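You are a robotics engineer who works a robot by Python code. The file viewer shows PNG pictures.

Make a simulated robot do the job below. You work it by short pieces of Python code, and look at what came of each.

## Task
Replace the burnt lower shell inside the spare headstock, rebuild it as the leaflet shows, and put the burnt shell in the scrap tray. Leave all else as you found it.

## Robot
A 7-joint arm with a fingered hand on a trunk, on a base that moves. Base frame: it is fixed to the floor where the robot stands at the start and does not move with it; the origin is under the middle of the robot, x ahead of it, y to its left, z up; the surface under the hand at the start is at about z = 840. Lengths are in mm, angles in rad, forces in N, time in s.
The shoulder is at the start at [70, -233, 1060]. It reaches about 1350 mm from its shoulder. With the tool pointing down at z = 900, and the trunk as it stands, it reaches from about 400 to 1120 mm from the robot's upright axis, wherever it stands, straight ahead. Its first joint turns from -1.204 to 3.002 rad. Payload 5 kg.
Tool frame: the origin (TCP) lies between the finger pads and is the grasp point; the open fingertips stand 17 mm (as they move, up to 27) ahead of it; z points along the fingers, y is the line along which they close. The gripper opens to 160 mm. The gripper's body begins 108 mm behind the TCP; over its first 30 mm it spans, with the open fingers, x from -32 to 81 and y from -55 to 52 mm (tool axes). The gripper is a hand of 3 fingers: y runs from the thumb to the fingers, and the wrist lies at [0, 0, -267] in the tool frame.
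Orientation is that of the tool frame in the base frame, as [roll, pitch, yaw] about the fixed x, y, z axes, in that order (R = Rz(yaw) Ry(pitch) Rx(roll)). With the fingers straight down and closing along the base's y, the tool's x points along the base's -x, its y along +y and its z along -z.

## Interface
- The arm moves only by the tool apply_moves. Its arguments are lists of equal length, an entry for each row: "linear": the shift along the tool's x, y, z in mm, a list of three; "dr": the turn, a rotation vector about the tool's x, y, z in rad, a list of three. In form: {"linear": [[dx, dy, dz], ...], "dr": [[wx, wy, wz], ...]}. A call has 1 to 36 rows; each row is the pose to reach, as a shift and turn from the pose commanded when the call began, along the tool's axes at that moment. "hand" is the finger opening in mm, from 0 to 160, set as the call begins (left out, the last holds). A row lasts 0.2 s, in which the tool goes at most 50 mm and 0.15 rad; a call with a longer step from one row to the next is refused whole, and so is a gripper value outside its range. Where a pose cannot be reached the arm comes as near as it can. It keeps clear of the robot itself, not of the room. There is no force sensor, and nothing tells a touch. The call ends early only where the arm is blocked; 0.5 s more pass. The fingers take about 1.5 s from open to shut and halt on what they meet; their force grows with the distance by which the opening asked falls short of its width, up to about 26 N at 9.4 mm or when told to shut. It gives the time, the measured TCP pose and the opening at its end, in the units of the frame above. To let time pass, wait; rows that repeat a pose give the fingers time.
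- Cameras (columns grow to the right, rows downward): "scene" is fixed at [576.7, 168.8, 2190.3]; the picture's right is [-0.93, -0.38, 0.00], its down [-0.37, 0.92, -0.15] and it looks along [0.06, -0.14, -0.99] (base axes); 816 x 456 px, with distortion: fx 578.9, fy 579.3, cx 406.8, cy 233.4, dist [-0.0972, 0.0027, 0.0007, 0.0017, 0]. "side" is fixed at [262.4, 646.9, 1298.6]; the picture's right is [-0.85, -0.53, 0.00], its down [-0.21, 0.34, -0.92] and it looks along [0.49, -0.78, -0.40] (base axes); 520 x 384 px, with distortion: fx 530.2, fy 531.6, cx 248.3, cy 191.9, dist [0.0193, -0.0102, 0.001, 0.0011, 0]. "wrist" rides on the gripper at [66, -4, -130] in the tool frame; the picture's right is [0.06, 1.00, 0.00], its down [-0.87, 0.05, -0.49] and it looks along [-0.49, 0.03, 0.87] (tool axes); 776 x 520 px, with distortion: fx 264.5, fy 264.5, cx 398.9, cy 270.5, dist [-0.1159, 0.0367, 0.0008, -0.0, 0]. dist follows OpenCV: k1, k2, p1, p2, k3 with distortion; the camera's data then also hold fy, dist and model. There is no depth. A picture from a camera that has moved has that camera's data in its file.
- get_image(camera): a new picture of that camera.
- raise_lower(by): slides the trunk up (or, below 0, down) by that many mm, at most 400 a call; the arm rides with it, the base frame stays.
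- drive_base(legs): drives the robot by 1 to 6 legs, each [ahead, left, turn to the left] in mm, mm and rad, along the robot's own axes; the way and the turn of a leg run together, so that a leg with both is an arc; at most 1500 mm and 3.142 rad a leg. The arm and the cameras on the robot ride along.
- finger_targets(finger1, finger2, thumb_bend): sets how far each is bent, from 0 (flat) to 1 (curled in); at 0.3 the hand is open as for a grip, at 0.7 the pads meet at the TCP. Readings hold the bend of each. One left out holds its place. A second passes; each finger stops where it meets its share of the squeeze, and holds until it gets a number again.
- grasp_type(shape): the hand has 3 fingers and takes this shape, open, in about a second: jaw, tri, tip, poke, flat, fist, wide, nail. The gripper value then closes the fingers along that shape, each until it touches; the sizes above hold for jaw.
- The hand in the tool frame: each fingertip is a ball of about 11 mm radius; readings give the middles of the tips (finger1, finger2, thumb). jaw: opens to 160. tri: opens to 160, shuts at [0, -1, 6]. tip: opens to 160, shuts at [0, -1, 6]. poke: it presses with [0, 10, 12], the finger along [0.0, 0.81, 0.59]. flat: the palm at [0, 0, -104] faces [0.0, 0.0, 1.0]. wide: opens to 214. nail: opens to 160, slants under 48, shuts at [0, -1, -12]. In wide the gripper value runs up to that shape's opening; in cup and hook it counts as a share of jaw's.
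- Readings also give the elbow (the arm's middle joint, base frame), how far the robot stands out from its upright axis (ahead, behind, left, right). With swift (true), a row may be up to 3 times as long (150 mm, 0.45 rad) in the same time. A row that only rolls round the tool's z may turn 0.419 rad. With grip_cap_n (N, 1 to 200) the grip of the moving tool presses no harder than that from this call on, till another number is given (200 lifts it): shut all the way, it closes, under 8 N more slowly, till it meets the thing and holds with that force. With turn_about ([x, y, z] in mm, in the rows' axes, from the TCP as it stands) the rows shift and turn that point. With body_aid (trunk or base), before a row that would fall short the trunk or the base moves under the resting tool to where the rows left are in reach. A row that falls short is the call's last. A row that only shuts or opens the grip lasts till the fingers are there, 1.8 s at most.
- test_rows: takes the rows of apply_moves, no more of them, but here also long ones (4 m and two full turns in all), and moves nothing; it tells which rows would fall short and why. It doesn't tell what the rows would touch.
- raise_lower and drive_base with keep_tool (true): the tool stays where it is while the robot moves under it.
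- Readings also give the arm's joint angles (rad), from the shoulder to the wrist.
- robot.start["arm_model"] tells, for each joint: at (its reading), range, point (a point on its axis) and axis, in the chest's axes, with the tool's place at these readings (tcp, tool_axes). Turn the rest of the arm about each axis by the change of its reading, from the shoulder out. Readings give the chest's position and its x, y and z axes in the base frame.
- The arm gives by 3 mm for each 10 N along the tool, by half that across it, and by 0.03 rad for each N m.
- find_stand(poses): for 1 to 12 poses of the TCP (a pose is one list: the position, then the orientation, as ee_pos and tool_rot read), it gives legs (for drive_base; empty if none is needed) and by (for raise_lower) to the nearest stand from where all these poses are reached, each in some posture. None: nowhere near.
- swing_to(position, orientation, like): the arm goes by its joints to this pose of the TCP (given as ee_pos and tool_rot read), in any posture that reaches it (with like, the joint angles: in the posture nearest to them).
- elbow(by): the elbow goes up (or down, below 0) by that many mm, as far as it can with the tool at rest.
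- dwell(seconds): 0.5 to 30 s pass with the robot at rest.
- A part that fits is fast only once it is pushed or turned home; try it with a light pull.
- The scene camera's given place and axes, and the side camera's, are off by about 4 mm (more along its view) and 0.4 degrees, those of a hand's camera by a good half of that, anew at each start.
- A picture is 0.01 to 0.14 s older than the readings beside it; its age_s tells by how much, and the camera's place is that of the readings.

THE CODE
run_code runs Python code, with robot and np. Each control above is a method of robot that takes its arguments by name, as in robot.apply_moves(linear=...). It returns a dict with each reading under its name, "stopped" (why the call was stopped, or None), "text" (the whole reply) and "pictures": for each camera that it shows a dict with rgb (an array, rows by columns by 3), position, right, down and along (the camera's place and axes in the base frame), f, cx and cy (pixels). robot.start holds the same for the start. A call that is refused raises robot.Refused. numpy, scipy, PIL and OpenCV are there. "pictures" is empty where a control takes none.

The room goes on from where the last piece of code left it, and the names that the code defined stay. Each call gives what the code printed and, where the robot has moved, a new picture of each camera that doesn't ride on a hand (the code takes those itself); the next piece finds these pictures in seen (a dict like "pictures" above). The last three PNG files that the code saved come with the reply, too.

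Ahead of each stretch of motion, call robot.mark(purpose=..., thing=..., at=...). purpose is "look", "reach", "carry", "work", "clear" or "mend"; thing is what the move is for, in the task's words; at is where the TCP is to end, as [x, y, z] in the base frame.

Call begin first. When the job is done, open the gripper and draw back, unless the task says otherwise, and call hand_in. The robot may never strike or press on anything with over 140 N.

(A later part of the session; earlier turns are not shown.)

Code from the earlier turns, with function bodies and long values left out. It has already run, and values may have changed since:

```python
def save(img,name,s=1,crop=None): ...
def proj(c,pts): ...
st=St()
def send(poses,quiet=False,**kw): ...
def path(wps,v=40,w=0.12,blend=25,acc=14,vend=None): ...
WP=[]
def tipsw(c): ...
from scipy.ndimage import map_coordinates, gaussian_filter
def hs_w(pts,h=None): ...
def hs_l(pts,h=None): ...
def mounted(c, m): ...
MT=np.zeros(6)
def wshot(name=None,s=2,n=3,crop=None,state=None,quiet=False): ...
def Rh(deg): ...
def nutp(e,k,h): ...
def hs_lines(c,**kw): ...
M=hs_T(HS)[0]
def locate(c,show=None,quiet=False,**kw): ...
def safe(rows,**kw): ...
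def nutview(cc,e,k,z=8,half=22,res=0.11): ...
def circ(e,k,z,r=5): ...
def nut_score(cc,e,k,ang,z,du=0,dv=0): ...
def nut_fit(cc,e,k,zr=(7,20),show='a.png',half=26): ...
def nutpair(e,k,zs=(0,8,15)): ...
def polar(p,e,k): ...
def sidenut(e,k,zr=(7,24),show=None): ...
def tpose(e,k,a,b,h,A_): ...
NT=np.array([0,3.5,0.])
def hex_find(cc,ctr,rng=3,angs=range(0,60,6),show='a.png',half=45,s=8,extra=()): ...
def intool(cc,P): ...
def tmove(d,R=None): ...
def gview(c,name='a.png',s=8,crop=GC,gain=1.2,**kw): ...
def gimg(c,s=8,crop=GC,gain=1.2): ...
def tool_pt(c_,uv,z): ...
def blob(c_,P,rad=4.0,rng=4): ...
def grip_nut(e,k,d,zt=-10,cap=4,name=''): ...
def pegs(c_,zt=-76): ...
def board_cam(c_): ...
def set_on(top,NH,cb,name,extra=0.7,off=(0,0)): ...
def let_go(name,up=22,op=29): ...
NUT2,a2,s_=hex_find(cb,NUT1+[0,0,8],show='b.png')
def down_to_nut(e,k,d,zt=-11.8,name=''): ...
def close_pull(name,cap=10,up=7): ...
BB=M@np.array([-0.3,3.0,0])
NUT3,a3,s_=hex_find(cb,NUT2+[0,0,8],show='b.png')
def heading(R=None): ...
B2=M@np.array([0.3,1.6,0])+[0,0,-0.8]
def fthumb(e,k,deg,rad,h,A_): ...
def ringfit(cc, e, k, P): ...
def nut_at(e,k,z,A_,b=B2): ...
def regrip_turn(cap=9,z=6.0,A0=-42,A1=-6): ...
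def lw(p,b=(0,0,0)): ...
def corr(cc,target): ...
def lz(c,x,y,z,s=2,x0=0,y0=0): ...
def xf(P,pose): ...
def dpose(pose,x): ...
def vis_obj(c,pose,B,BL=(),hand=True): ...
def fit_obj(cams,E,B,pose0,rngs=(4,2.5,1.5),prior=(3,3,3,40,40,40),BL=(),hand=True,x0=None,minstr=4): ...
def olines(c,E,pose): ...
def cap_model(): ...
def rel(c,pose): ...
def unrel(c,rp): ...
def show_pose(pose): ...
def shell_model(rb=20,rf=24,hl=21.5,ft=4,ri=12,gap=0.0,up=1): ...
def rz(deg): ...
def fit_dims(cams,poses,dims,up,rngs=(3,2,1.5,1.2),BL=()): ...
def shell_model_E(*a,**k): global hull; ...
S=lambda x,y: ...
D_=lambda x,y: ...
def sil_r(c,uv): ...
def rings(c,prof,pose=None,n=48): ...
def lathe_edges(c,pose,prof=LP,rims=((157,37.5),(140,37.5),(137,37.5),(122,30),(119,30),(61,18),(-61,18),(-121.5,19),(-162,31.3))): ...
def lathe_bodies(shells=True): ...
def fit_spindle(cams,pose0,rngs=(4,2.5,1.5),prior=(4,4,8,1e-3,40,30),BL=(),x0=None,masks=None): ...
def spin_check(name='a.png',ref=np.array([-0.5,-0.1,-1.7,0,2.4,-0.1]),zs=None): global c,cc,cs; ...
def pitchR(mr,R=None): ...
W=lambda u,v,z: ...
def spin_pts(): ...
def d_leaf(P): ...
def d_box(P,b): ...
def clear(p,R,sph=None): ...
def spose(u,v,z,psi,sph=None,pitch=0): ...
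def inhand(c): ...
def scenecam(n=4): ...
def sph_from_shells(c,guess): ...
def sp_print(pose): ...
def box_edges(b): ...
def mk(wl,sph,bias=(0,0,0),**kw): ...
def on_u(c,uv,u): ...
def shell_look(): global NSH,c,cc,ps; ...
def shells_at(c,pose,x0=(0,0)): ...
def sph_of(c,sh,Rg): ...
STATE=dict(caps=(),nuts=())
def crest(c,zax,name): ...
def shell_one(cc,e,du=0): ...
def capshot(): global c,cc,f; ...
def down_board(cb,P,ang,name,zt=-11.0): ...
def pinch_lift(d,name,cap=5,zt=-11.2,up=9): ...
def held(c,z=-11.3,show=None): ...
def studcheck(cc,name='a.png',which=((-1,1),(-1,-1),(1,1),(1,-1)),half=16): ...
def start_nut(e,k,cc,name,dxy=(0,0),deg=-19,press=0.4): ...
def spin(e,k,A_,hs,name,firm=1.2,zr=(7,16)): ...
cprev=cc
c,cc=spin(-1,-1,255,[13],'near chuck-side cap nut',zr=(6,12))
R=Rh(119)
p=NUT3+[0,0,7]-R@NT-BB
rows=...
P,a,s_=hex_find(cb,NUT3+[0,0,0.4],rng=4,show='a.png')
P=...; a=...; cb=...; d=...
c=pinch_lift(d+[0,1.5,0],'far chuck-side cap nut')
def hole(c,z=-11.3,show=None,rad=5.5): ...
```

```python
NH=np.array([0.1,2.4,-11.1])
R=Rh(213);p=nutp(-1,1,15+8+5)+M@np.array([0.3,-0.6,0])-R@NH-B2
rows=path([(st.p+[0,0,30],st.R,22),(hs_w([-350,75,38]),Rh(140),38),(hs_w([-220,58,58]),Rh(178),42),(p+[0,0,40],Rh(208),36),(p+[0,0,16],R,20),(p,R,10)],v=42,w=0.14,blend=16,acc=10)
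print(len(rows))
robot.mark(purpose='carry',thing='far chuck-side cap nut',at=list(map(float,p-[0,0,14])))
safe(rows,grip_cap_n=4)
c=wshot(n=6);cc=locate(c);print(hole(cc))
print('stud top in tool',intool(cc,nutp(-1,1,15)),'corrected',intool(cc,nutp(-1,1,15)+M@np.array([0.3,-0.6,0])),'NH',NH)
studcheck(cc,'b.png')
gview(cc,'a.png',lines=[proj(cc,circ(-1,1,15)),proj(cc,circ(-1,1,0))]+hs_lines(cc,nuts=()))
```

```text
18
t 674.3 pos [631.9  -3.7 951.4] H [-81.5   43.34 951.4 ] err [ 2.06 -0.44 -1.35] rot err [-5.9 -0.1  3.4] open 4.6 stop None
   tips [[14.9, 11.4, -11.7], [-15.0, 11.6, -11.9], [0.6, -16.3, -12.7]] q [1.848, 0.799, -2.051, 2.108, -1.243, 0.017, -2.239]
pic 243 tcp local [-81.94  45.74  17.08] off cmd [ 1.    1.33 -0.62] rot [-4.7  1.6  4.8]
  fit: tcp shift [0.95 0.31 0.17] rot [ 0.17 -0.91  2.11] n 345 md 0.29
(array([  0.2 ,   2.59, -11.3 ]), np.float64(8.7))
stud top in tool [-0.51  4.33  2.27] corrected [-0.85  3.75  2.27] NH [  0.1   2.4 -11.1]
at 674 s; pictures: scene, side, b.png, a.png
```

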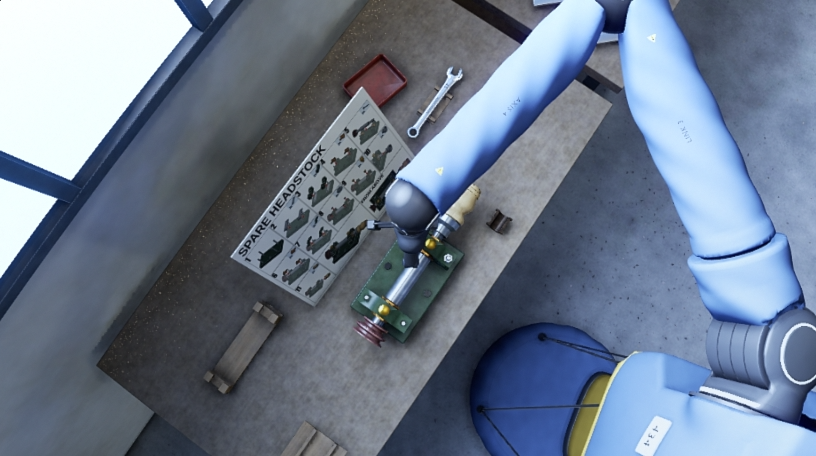

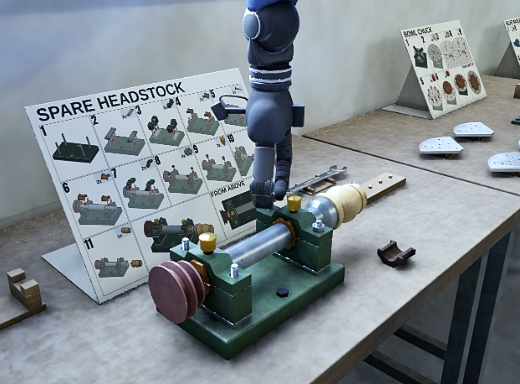

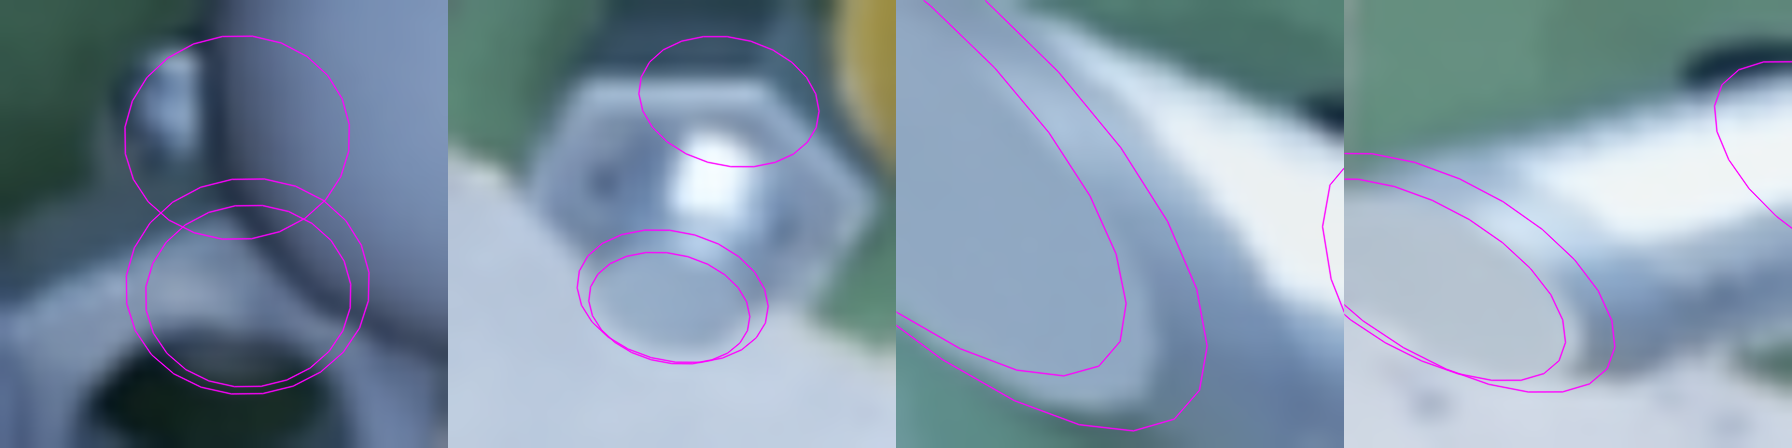

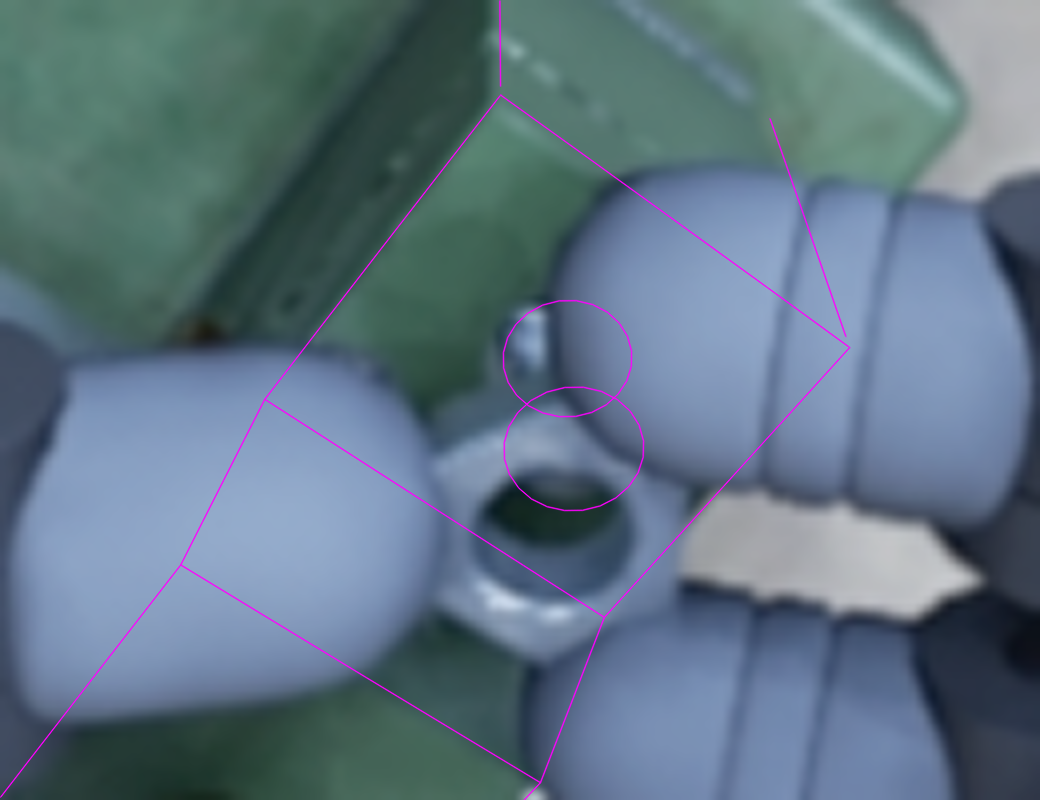

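```python
NH=np.array([0.15,2.55,-11.1])
rows=[tmove([-0.85*s,1.35*s,z]) for s,z in((0.7,1.8),(1,3.8),(1,6.1),(1,8.4))]
r=send(rows)
c=wshot(n=6);cc=locate(c)
print('stud top in tool',intool(cc,nutp(-1,1,15)),'NH',NH,hole(cc))
gview(cc,'a.png',lines=[proj(cc,circ(-1,1,15,4.2))])
```

```text
t 675.3 pos [629.1  -4.6 944.3] H [-82.99  40.81 944.3 ] err [-0.42  0.23 -0.05] rot err [-5.9 -0.1  3.4] open 4.7 stop None
   tips [[14.9, 11.4, -11.7], [-15.0, 11.6, -11.9], [0.6, -16.3, -12.7]] q [1.836, 0.801, -2.054, 2.108, -1.236, 0.003, -2.243]
pic 244 tcp local [-82.06  46.12   8.74] off cmd [ 2.48  1.69 -0.56] rot [-4.4 -0.5  3.9]
  fit: tcp shift [-1.25 -0.76  0.92] rot [-0.92  1.15  2.76] n 324 md 0.29
stud top in tool [ 1.31  2.81 -5.32] NH [  0.15   2.55 -11.1 ] (array([  0.15,   2.63, -11.3 ]), np.float64(8.5))
at 675 s; pictures: scene, side, a.png
```

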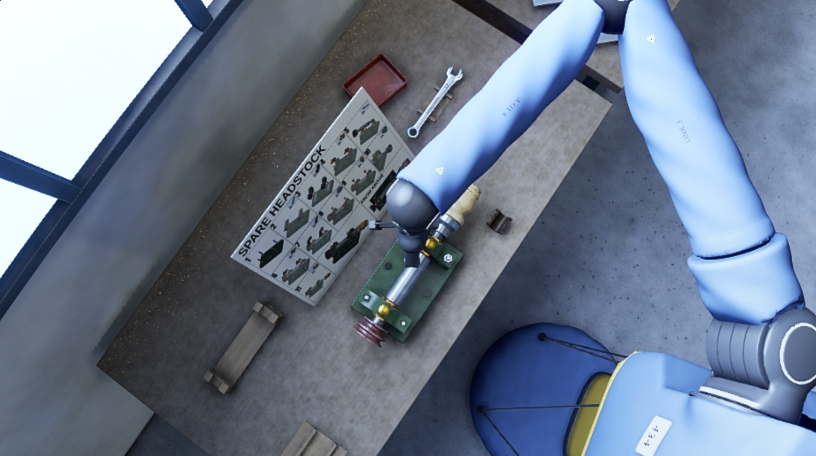

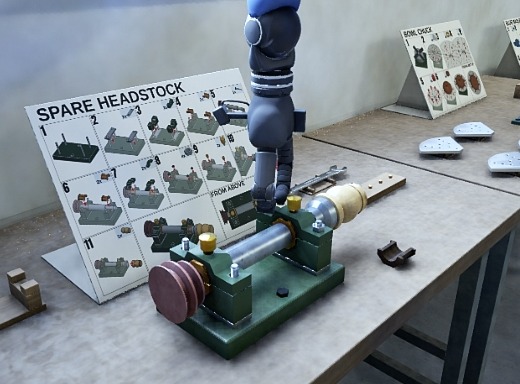

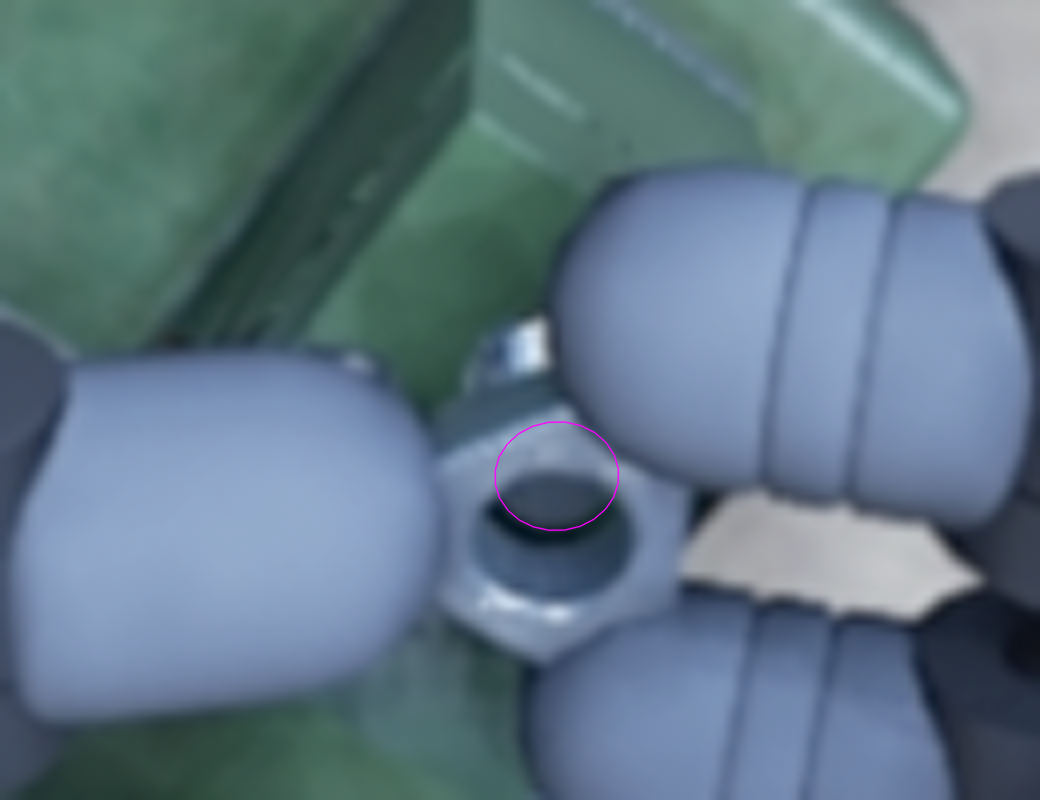

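```python
c,cc=start_nut(-1,1,cc,'far chuck-side cap nut',dxy=(0.9,0.0),deg=-19,press=0.4)
```

```text
t 676.9 pos [632.8  -5.1 937.1] H [-82.67  44.53 937.1 ] err [ 1.63 -0.8   0.03] rot err [-2.6 -0.1  3.1] open 2.6 stop None
   tips [[15.0, 10.4, -12.4], [-15.5, 11.6, -12.0], [-0.7, -16.0, -11.4]] q [1.81, 0.805, -2.04, 2.094, -1.239, -0.007, -1.923]
pic 245 tcp local [-82.67  47.44   2.82] off cmd [1.  1.5 0.8] rot [-3.   0.7  1.7]
  fit: tcp shift [0.03 0.08 0.09] rot [ 2.1  -2.9   8.65] n 387 md 0.35
stud top in tool [ -0.08   2.33 -12.09] NH [  0.15   2.55 -11.1 ]
at 677 s; pictures: scene, side, a.png
```

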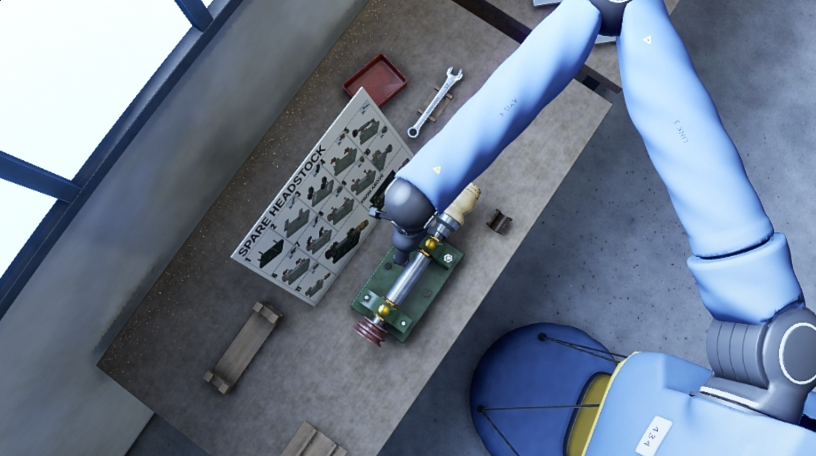

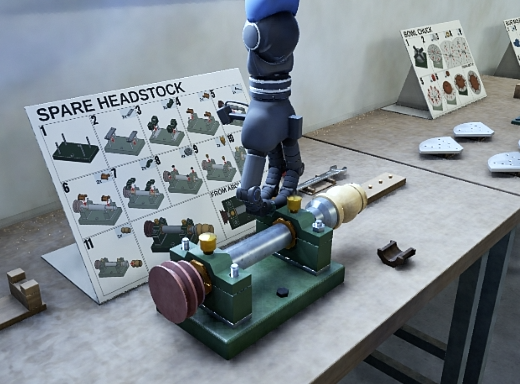

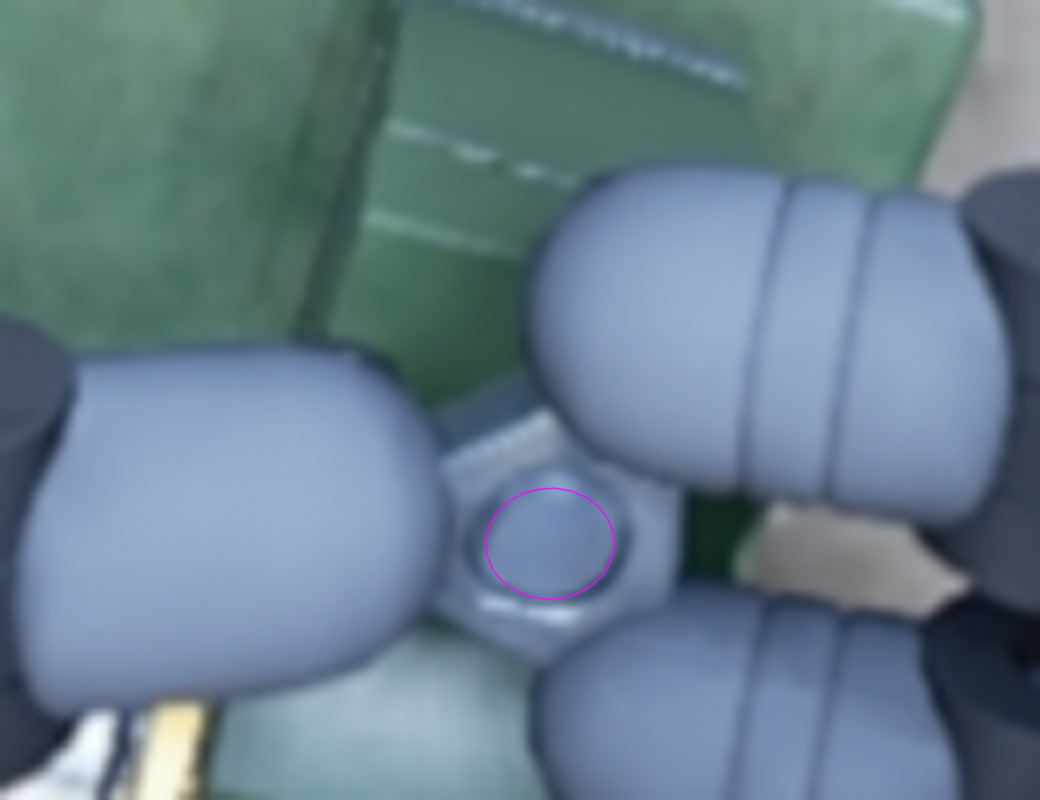

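```python
def to_thumb(e,k,A_,name,mid):
    robot.mark(purpose='clear',thing=name,at=list(map(float,st.p+[0,0,20])))
    send([tmove([0,0,-0.8])]*2+[tmove([0,0,-4]),tmove([0,0,-12]),tmove([0,0,-22])],hand=26,quiet=True)
    p,R=tpose(e,k,16,24,14,A_)
    rows=path([(st.p+[0,0,36],Rh(mid[0]),30),(p+[0,0,46],Rh(mid[1]),35),(p+[0,0,18],R,22),(p,R,14)],v=35,w=0.14,blend=12)
    robot.mark(purpose='reach',thing=name,at=list(map(float,p)))
    safe(rows,hand=140,grip_cap_n=200)
    c=wshot('w.png',2,n=5);cc=locate(c)
    print('thumb',polar(tipsw(cc)[2],e,k))
    print(nut_fit(cc,e,k,zr=(10,18)),sidenut(e,k,(10,18),show='b.png'))
    return c,cc
c,cc=to_thumb(-1,1,90,'far chuck-side cap nut',(177,95))
```

```text
t 682.9 pos [576.4  21.  953.2] H [-69.52 -16.21 953.2 ] err [ 0.49 -0.13 -1.05] rot err [-1.4  3.   3.2] open 140.1 stop None
   tips [[14.3, 81.5, 7.7], [-15.0, 81.5, 5.2], [0.4, -81.9, 5.6]] q [1.873, 0.782, -2.08, 2.236, -1.215, -0.012, 0.038]
pic 246 tcp local [-71.06 -11.79  17.73] off cmd [-0.36  1.71 -1.47] rot [-1.8  0.8  2.4]
  fit: tcp shift [ 1.15 -0.11  2.26] rot [-2.98  0.44  0.99] n 338 md 0.35
thumb [304.   26.5  14.4]
(np.float64(13.7), np.float64(13.61), np.float64(45.7)) (np.float64(24.2), np.float64(14.01), np.float64(55.0))
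at 683 s; pictures: scene, side, w.png, a.png, b.png
```

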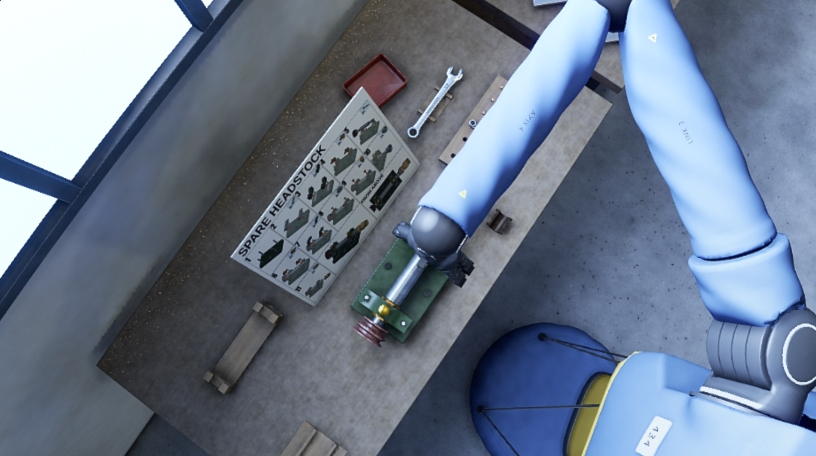

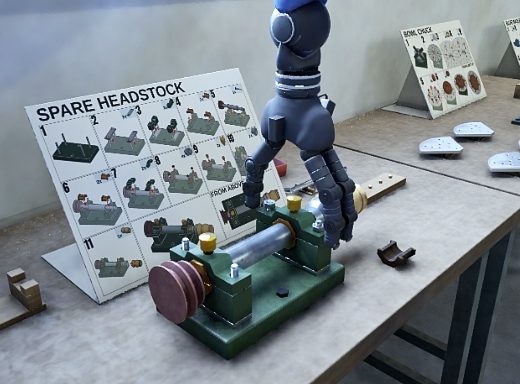

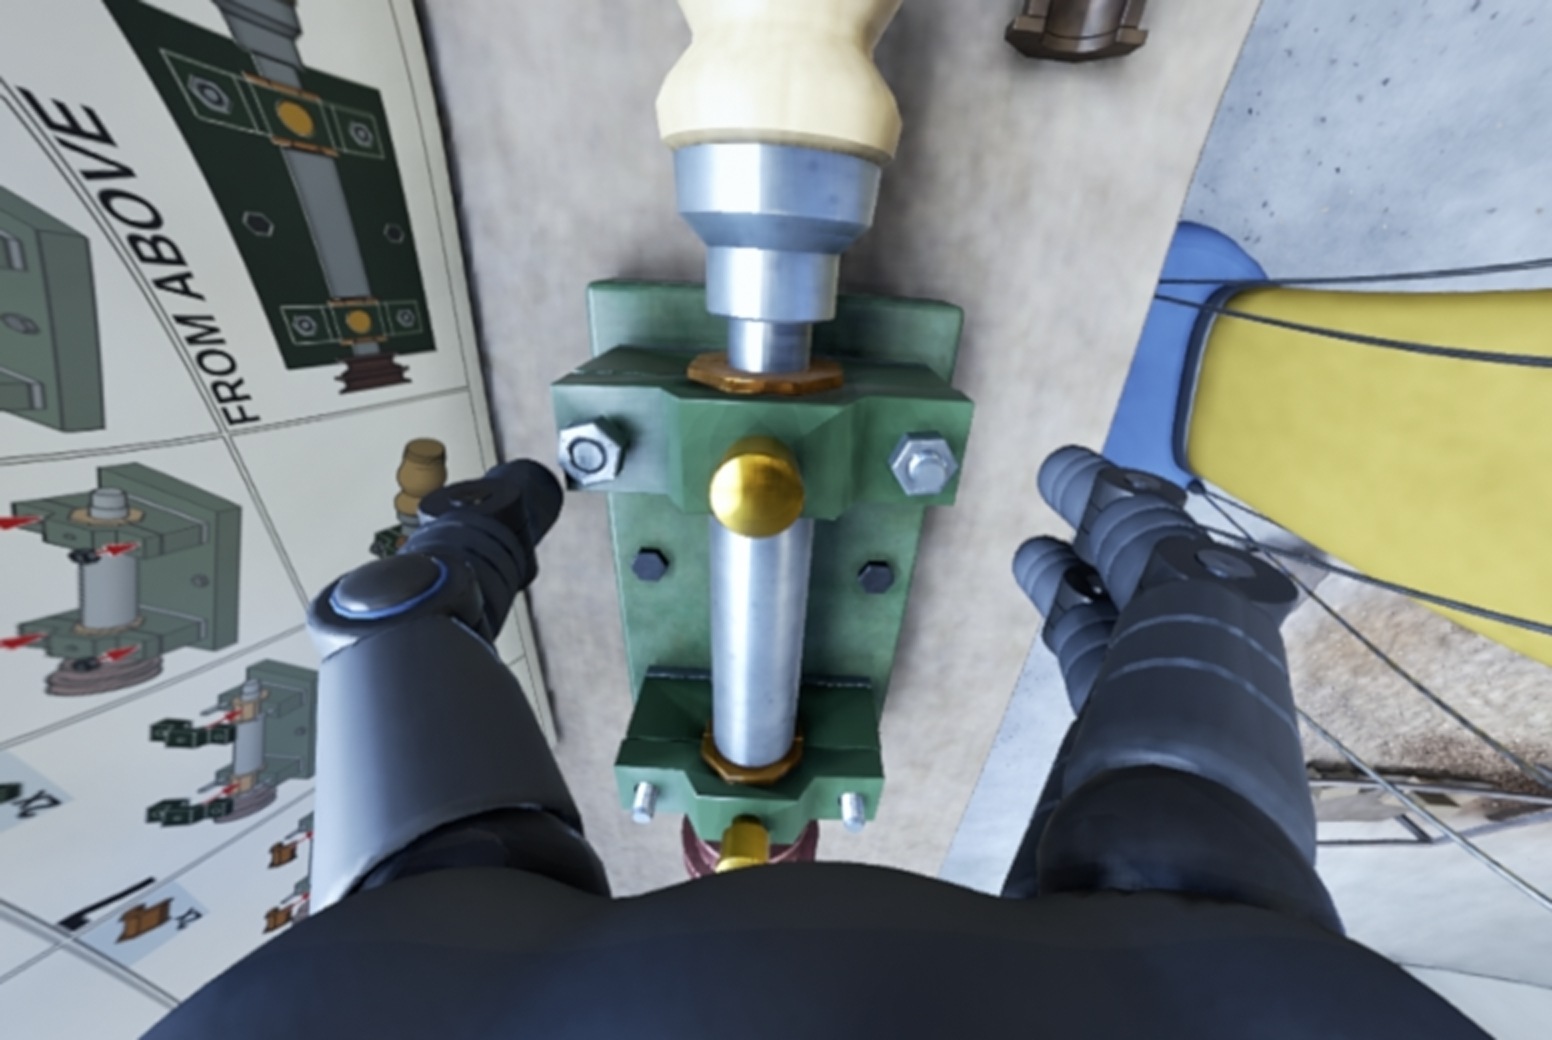

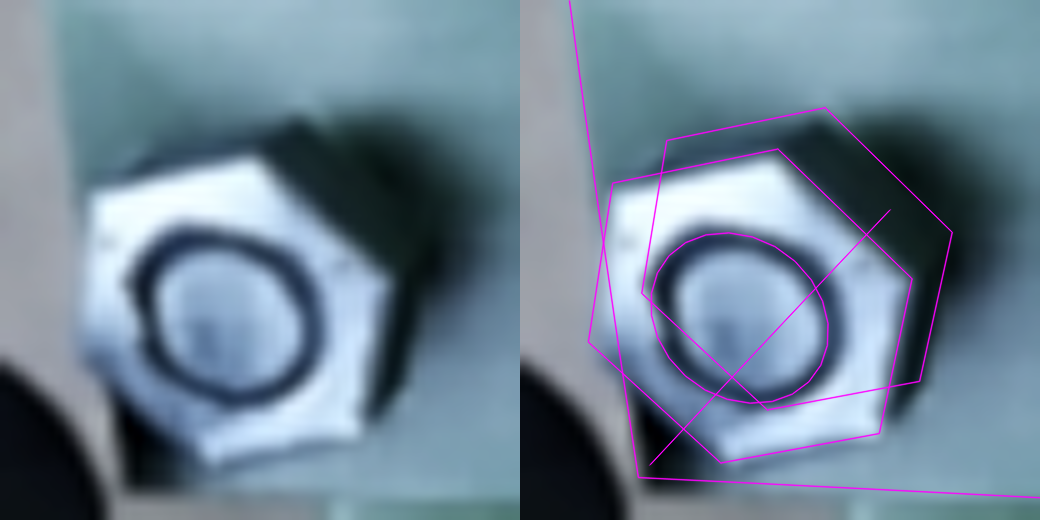

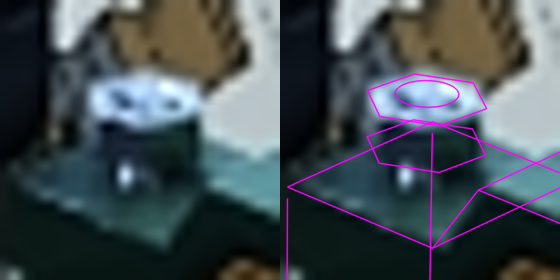

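```python
c,cc=spin(-1,1,90,[14,14,14],'far chuck-side cap nut',firm=0.4)
z_=sidenut(-1,1,(7,16))[1]
if z_<13.3:
    c,cc=spin(-1,1,90,[13.7,13.5,13.3],'far chuck-side cap nut',firm=0.4)
    c,cc=spin(-1,1,90,[13.2,13,13],'far chuck-side cap nut',firm=0.4)
```

```text
t 689.4 thumb [309.2  25.2  14.7] wrist (np.float64(25.4), np.float64(12.51), np.float64(45.0)) side (np.float64(40.5), np.float64(12.59), np.float64(57.3))
t 695.9 thumb [305.3  28.2  13.4] wrist (np.float64(30.4), np.float64(10.5), np.float64(48.8)) side (np.float64(40.9), np.float64(11.79), np.float64(52.3))
t 702.3 thumb [306.2  26.4  13.6] wrist (np.float64(35.3), np.float64(9.24), np.float64(52.2)) side (np.float64(35.0), np.float64(9.2), np.float64(51.4))
at 702 s; pictures: scene, side, a.png, b.png
```

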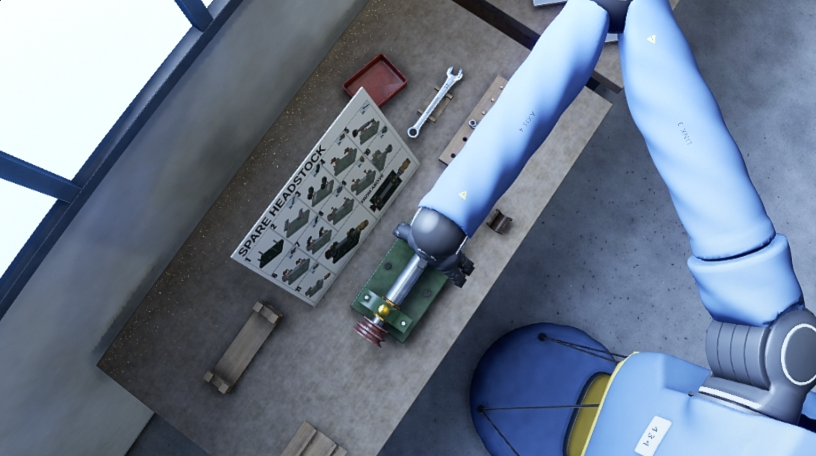

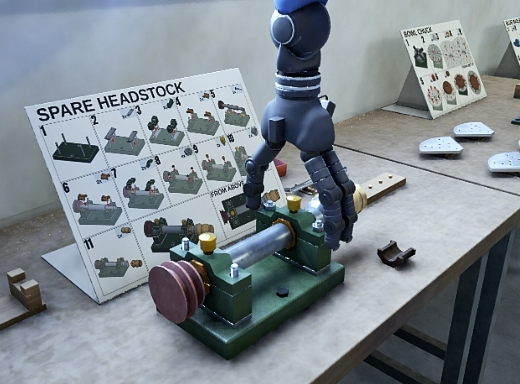

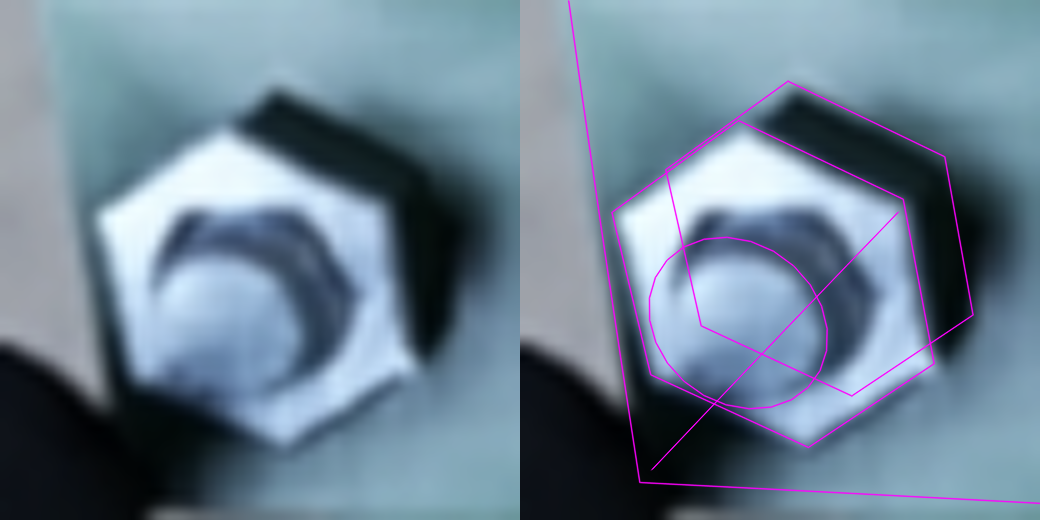

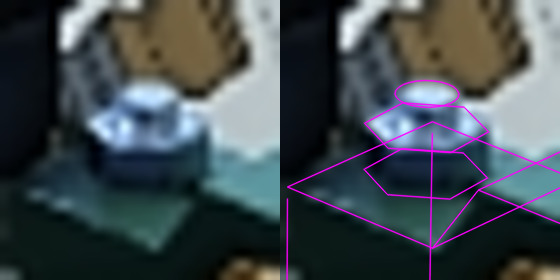

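```python
c,cc=spin(-1,1,90,[13,13,13],'far chuck-side cap nut',firm=0.4,zr=(6,12))
cprev=cc
c,cc=spin(-1,1,90,[13],'far chuck-side cap nut',firm=0.4,zr=(6,12))
save(np.hstack([nutview(cprev,-1,1,8,half=16,res=0.06),nutview(cc,-1,1,8,half=16,res=0.06)]),'c.png')
```

```text
t 708.7 thumb [303.8  26.2  12.8] wrist (np.float64(2.0), np.float64(8.88), np.float64(49.1)) side (np.float64(39.5), np.float64(8.63), np.float64(50.3))
t 711.2 thumb [307.6  26.6  14.4] wrist (np.float64(58.6), np.float64(9.22), np.float64(48.1)) side (np.float64(37.8), np.float64(8.58), np.float64(52.9))
at 711 s; pictures: scene, side, a.png, b.png, c.png
```

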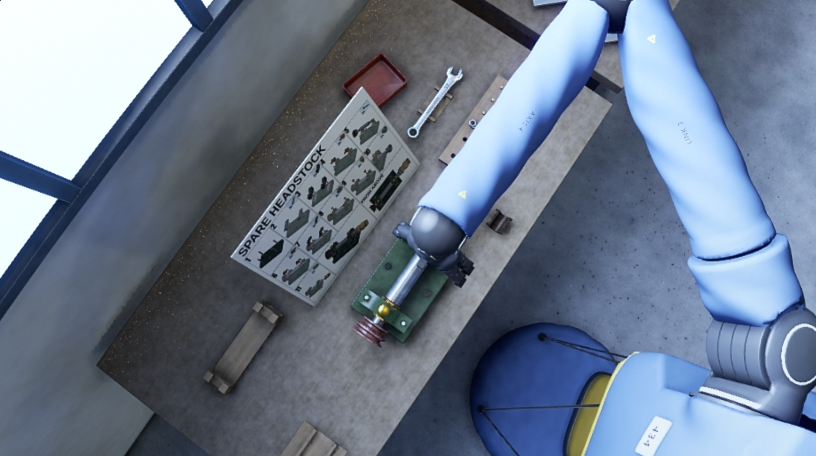

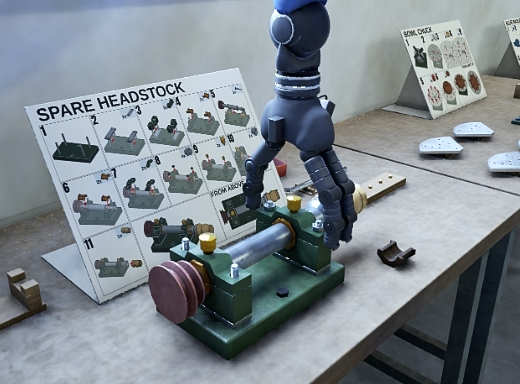

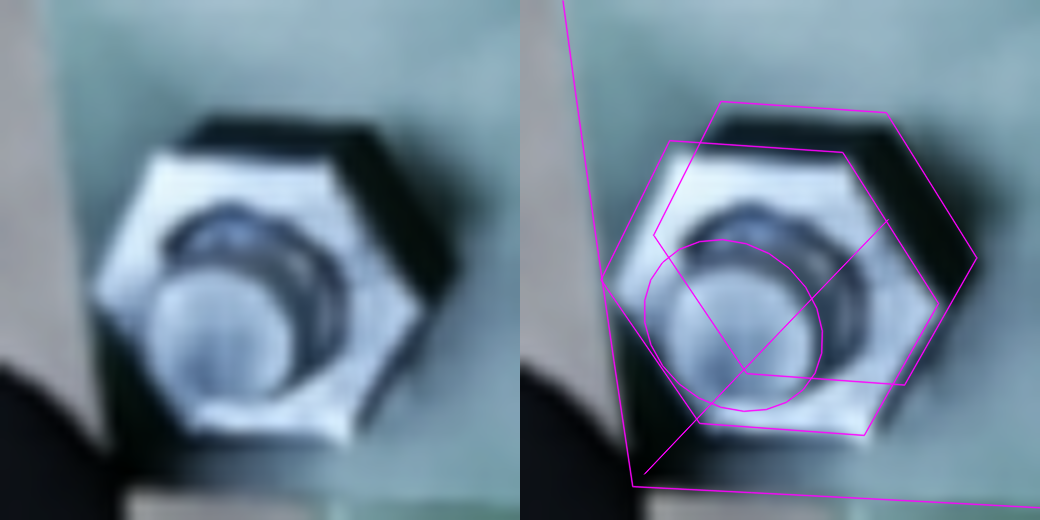

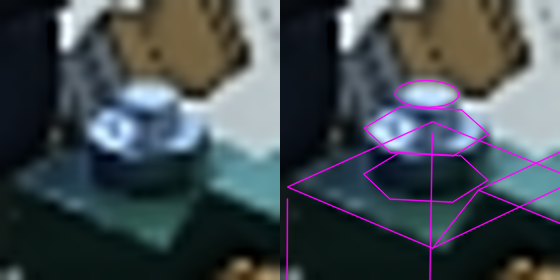

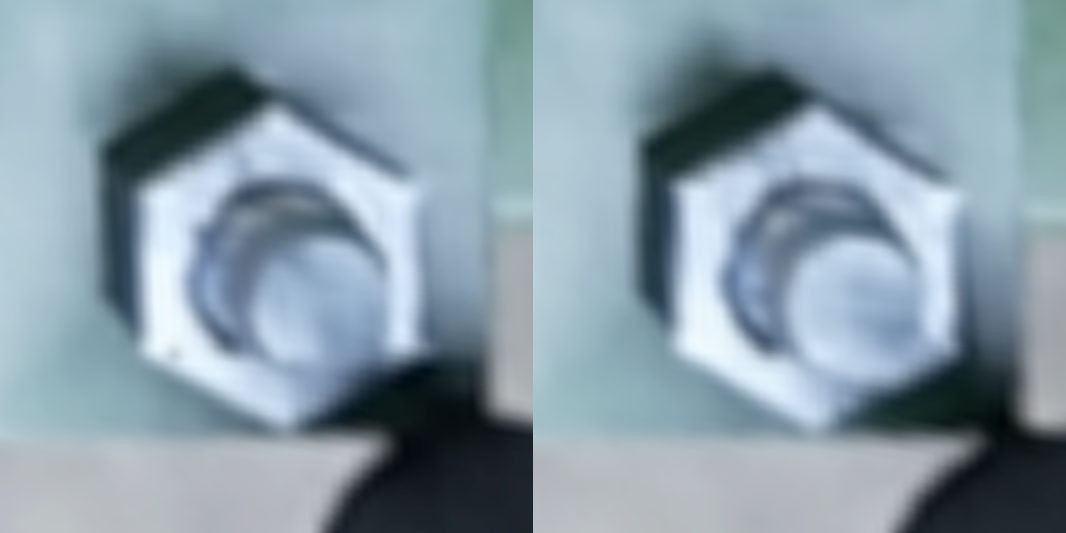

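```python
STATE['nuts']=((-1,-1),(-1,1))
save(np.hstack(nutpair(-1,1)),'c.png',1)
robot.mark(purpose='clear',thing='far chuck-side cap nut',at=list(map(float,st.p+[0,0,35])))
safe(path([(st.p+[0,0,36]+M@np.array([-4,2,0]),Rh(90),25)],v=25,acc=14),quiet=True)
R=Rh(59);p=NUT2+[0,0,7]-R@NT-BB
rows=path([(hs_w([-130,8,64]),Rh(85),38),(hs_w([-300,58,48]),Rh(68),45),(p+[0,0,32],R,38),(p,R,16)],v=45,w=0.13,blend=18,acc=11)
print(len(rows))
robot.mark(purpose='reach',thing='near pulley-side cap nut',at=list(map(float,p-[0,0,18])))
r=safe(rows,hand=30)
c=wshot(n=5);cb=board_cam(c)
P,a,s_=hex_find(cb,NUT2+[0,0,0.4],rng=4,show='a.png');print(hs_l(P),a,s_,'in tool',intool(cb,P))
if s_>28:
    cb,P,a,d=down_board(cb,P,a,'near pulley-side cap nut')
```

```text
14
t 715.7 pos [ 600.3 -318.1  876.8] H [-395.21   81.16  876.8 ] err [ 1.52 -0.92 -0.25] rot err [-3.2 -0.5  4.3] open 29.9 stop None
   tips [[14.8, 26.1, -11.3], [-15.2, 25.4, -11.7], [0.0, -27.2, -13.3]] q [1.885, 1.267, -2.22, 1.913, -1.213, -0.037, -0.209]
pic 252 tcp local [-395.81   84.98  -58.52] off cmd [ 0.39  3.51 -0.52] rot [-1.9 -2.9  4.6]
  board fit: spacing 39.43 dz 1.29 shift [-0.77  0.41  0.  ]
[-396.86   82.94  -64.6 ] 38.85955178368822 36.344941581599 in tool [1.5  1.98 7.37]
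  board fit: spacing 39.72 dz 0.54 shift [0.22 0.47 0.  ]
down: nut [-394.71   86.19  -64.6 ] 59 48 in tool [ -2.94   1.33 -12.22] raw [ -3.44   1.2  -12.76] [[14.8, 26.1, -11.3], [-15.2, 25.4, -11.7], [0.0, -27.2, -13.3]]
at 717 s; pictures: scene, side, c.png, a.png
```

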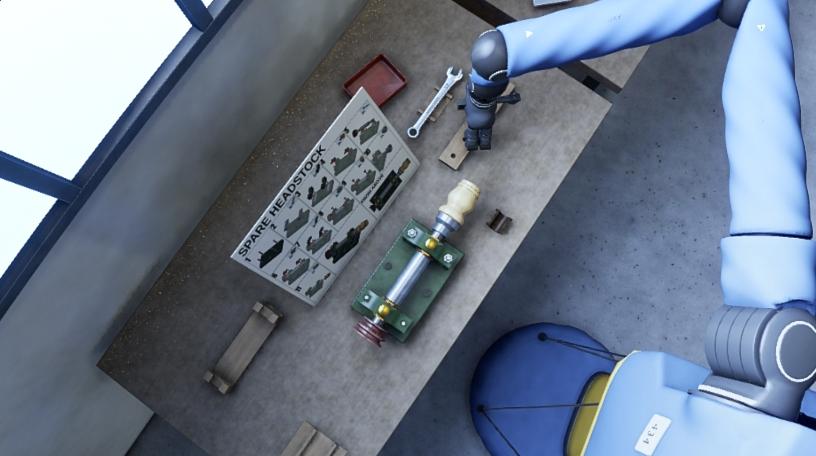

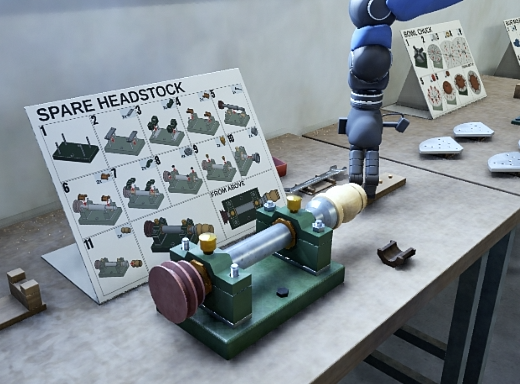

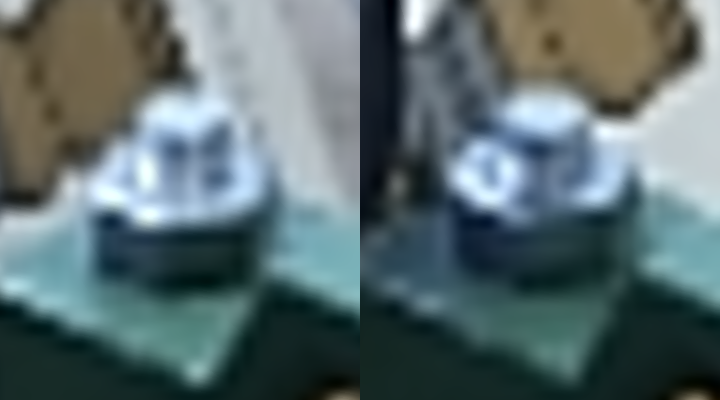

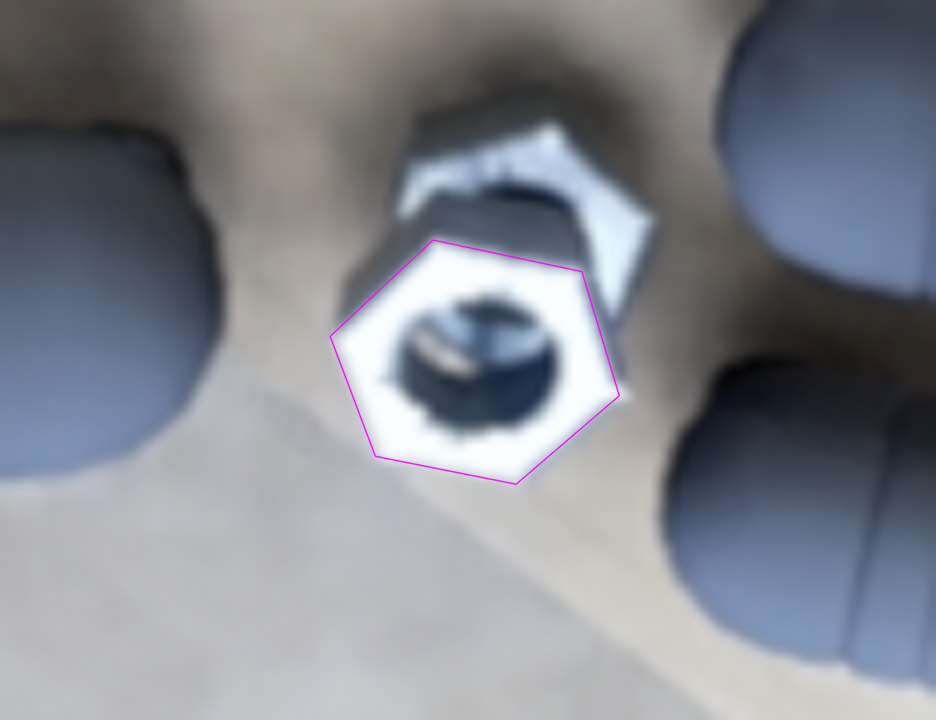

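```python
R=rz(59.3-heading(cb['R']))@st.R
want=P-R@np.array([0,3.0,-11.3])
p=st.p+(want-cb['tcp'])
robot.mark(purpose='reach',thing='near pulley-side cap nut',at=list(map(float,p)))
send([(st.p+(p-st.p)*f,rz((59.3-heading(cb['R']))*f)@st.R) for f in(0.33,0.67,1)],quiet=True)
c=wshot(n=5,quiet=True);cb=board_cam(c)
P,a,s_=hex_find(cb,P,show='a.png');d=intool(cb,P);print(hs_l(P),a,s_,'in tool',d)
```

```text
board fit: spacing 39.83 dz 0.34 shift [-0.37  0.15  0.  ]
[-394.51   86.33  -64.6 ] 0.11436645168556936 40.37106388444942 in tool [  0.02   3.27 -10.17]
at 718 s; pictures: scene, side, a.png
```

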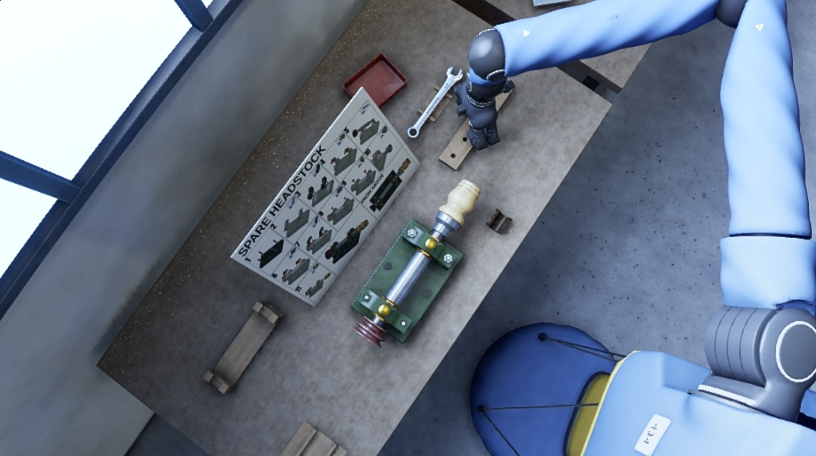

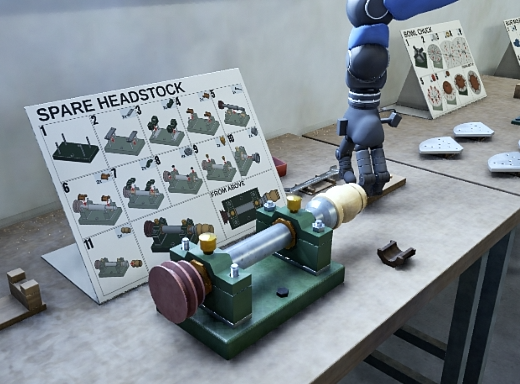

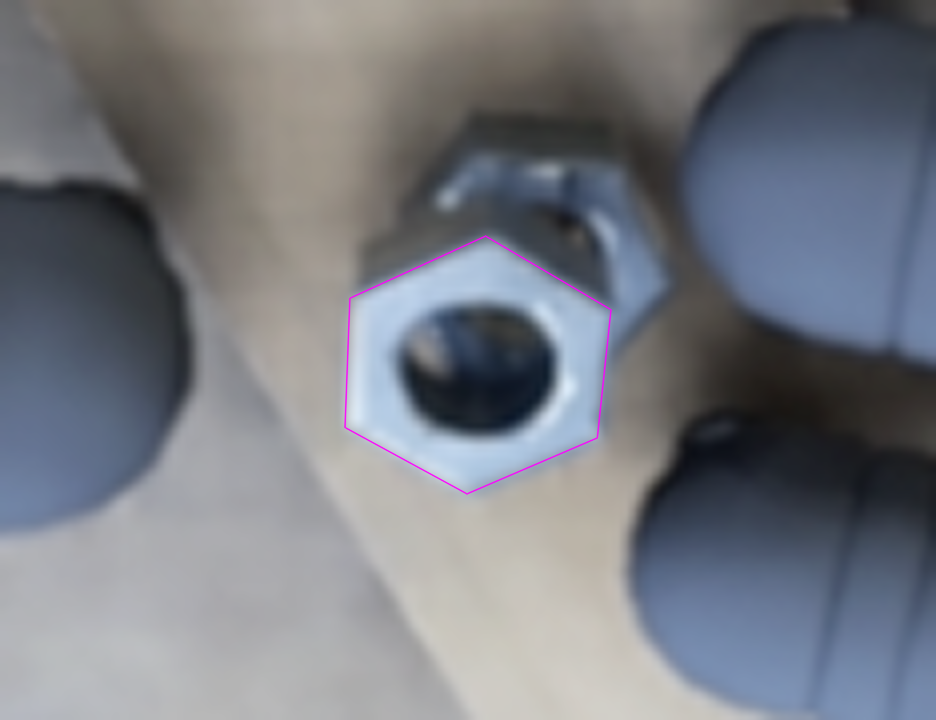

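```python
p,R=tmove([2.4,3.6,1.0])
robot.mark(purpose='reach',thing='near pulley-side cap nut',at=list(map(float,p)))
r=send([(p,R)]*4,hand=0,grip_cap_n=5)
c0=c1=wshot(n=4,quiet=True);t=np.array(r['fingertips']);print(hole(c0))
if max(t[0,1],t[1,1])<13.5 and t[2,1]>-18.5:
    robot.mark(purpose='carry',thing='near pulley-side cap nut',at=list(map(float,st.p+[0,0,9])))
    send([tmove([0,0,-2.5]),tmove([0,0,-5.8]),tmove([0,0,-9])])
    c1=wshot(n=5,quiet=True);print(hole(c1))
save(np.hstack([gimg(c0,7),gimg(c1,7)]),'a.png');c=c1
```

```text
t 719.4 pos [ 600.2 -317.   856.8] H [-394.16   80.82  856.8 ] err [ 1.54  0.83 -1.8 ] rot err [0.4 0.4 2. ] open 5.6 stop None
   tips [[15.7, 15.1, -11.6], [-15.8, 10.8, -11.1], [-0.2, -16.0, -12.9]] q [1.799, 1.272, -2.149, 1.897, -1.211, -0.056, -0.223]
(array([ -0.47,   2.63, -11.3 ]), np.float64(12.4))
at 719 s; pictures: scene, side, a.png
```

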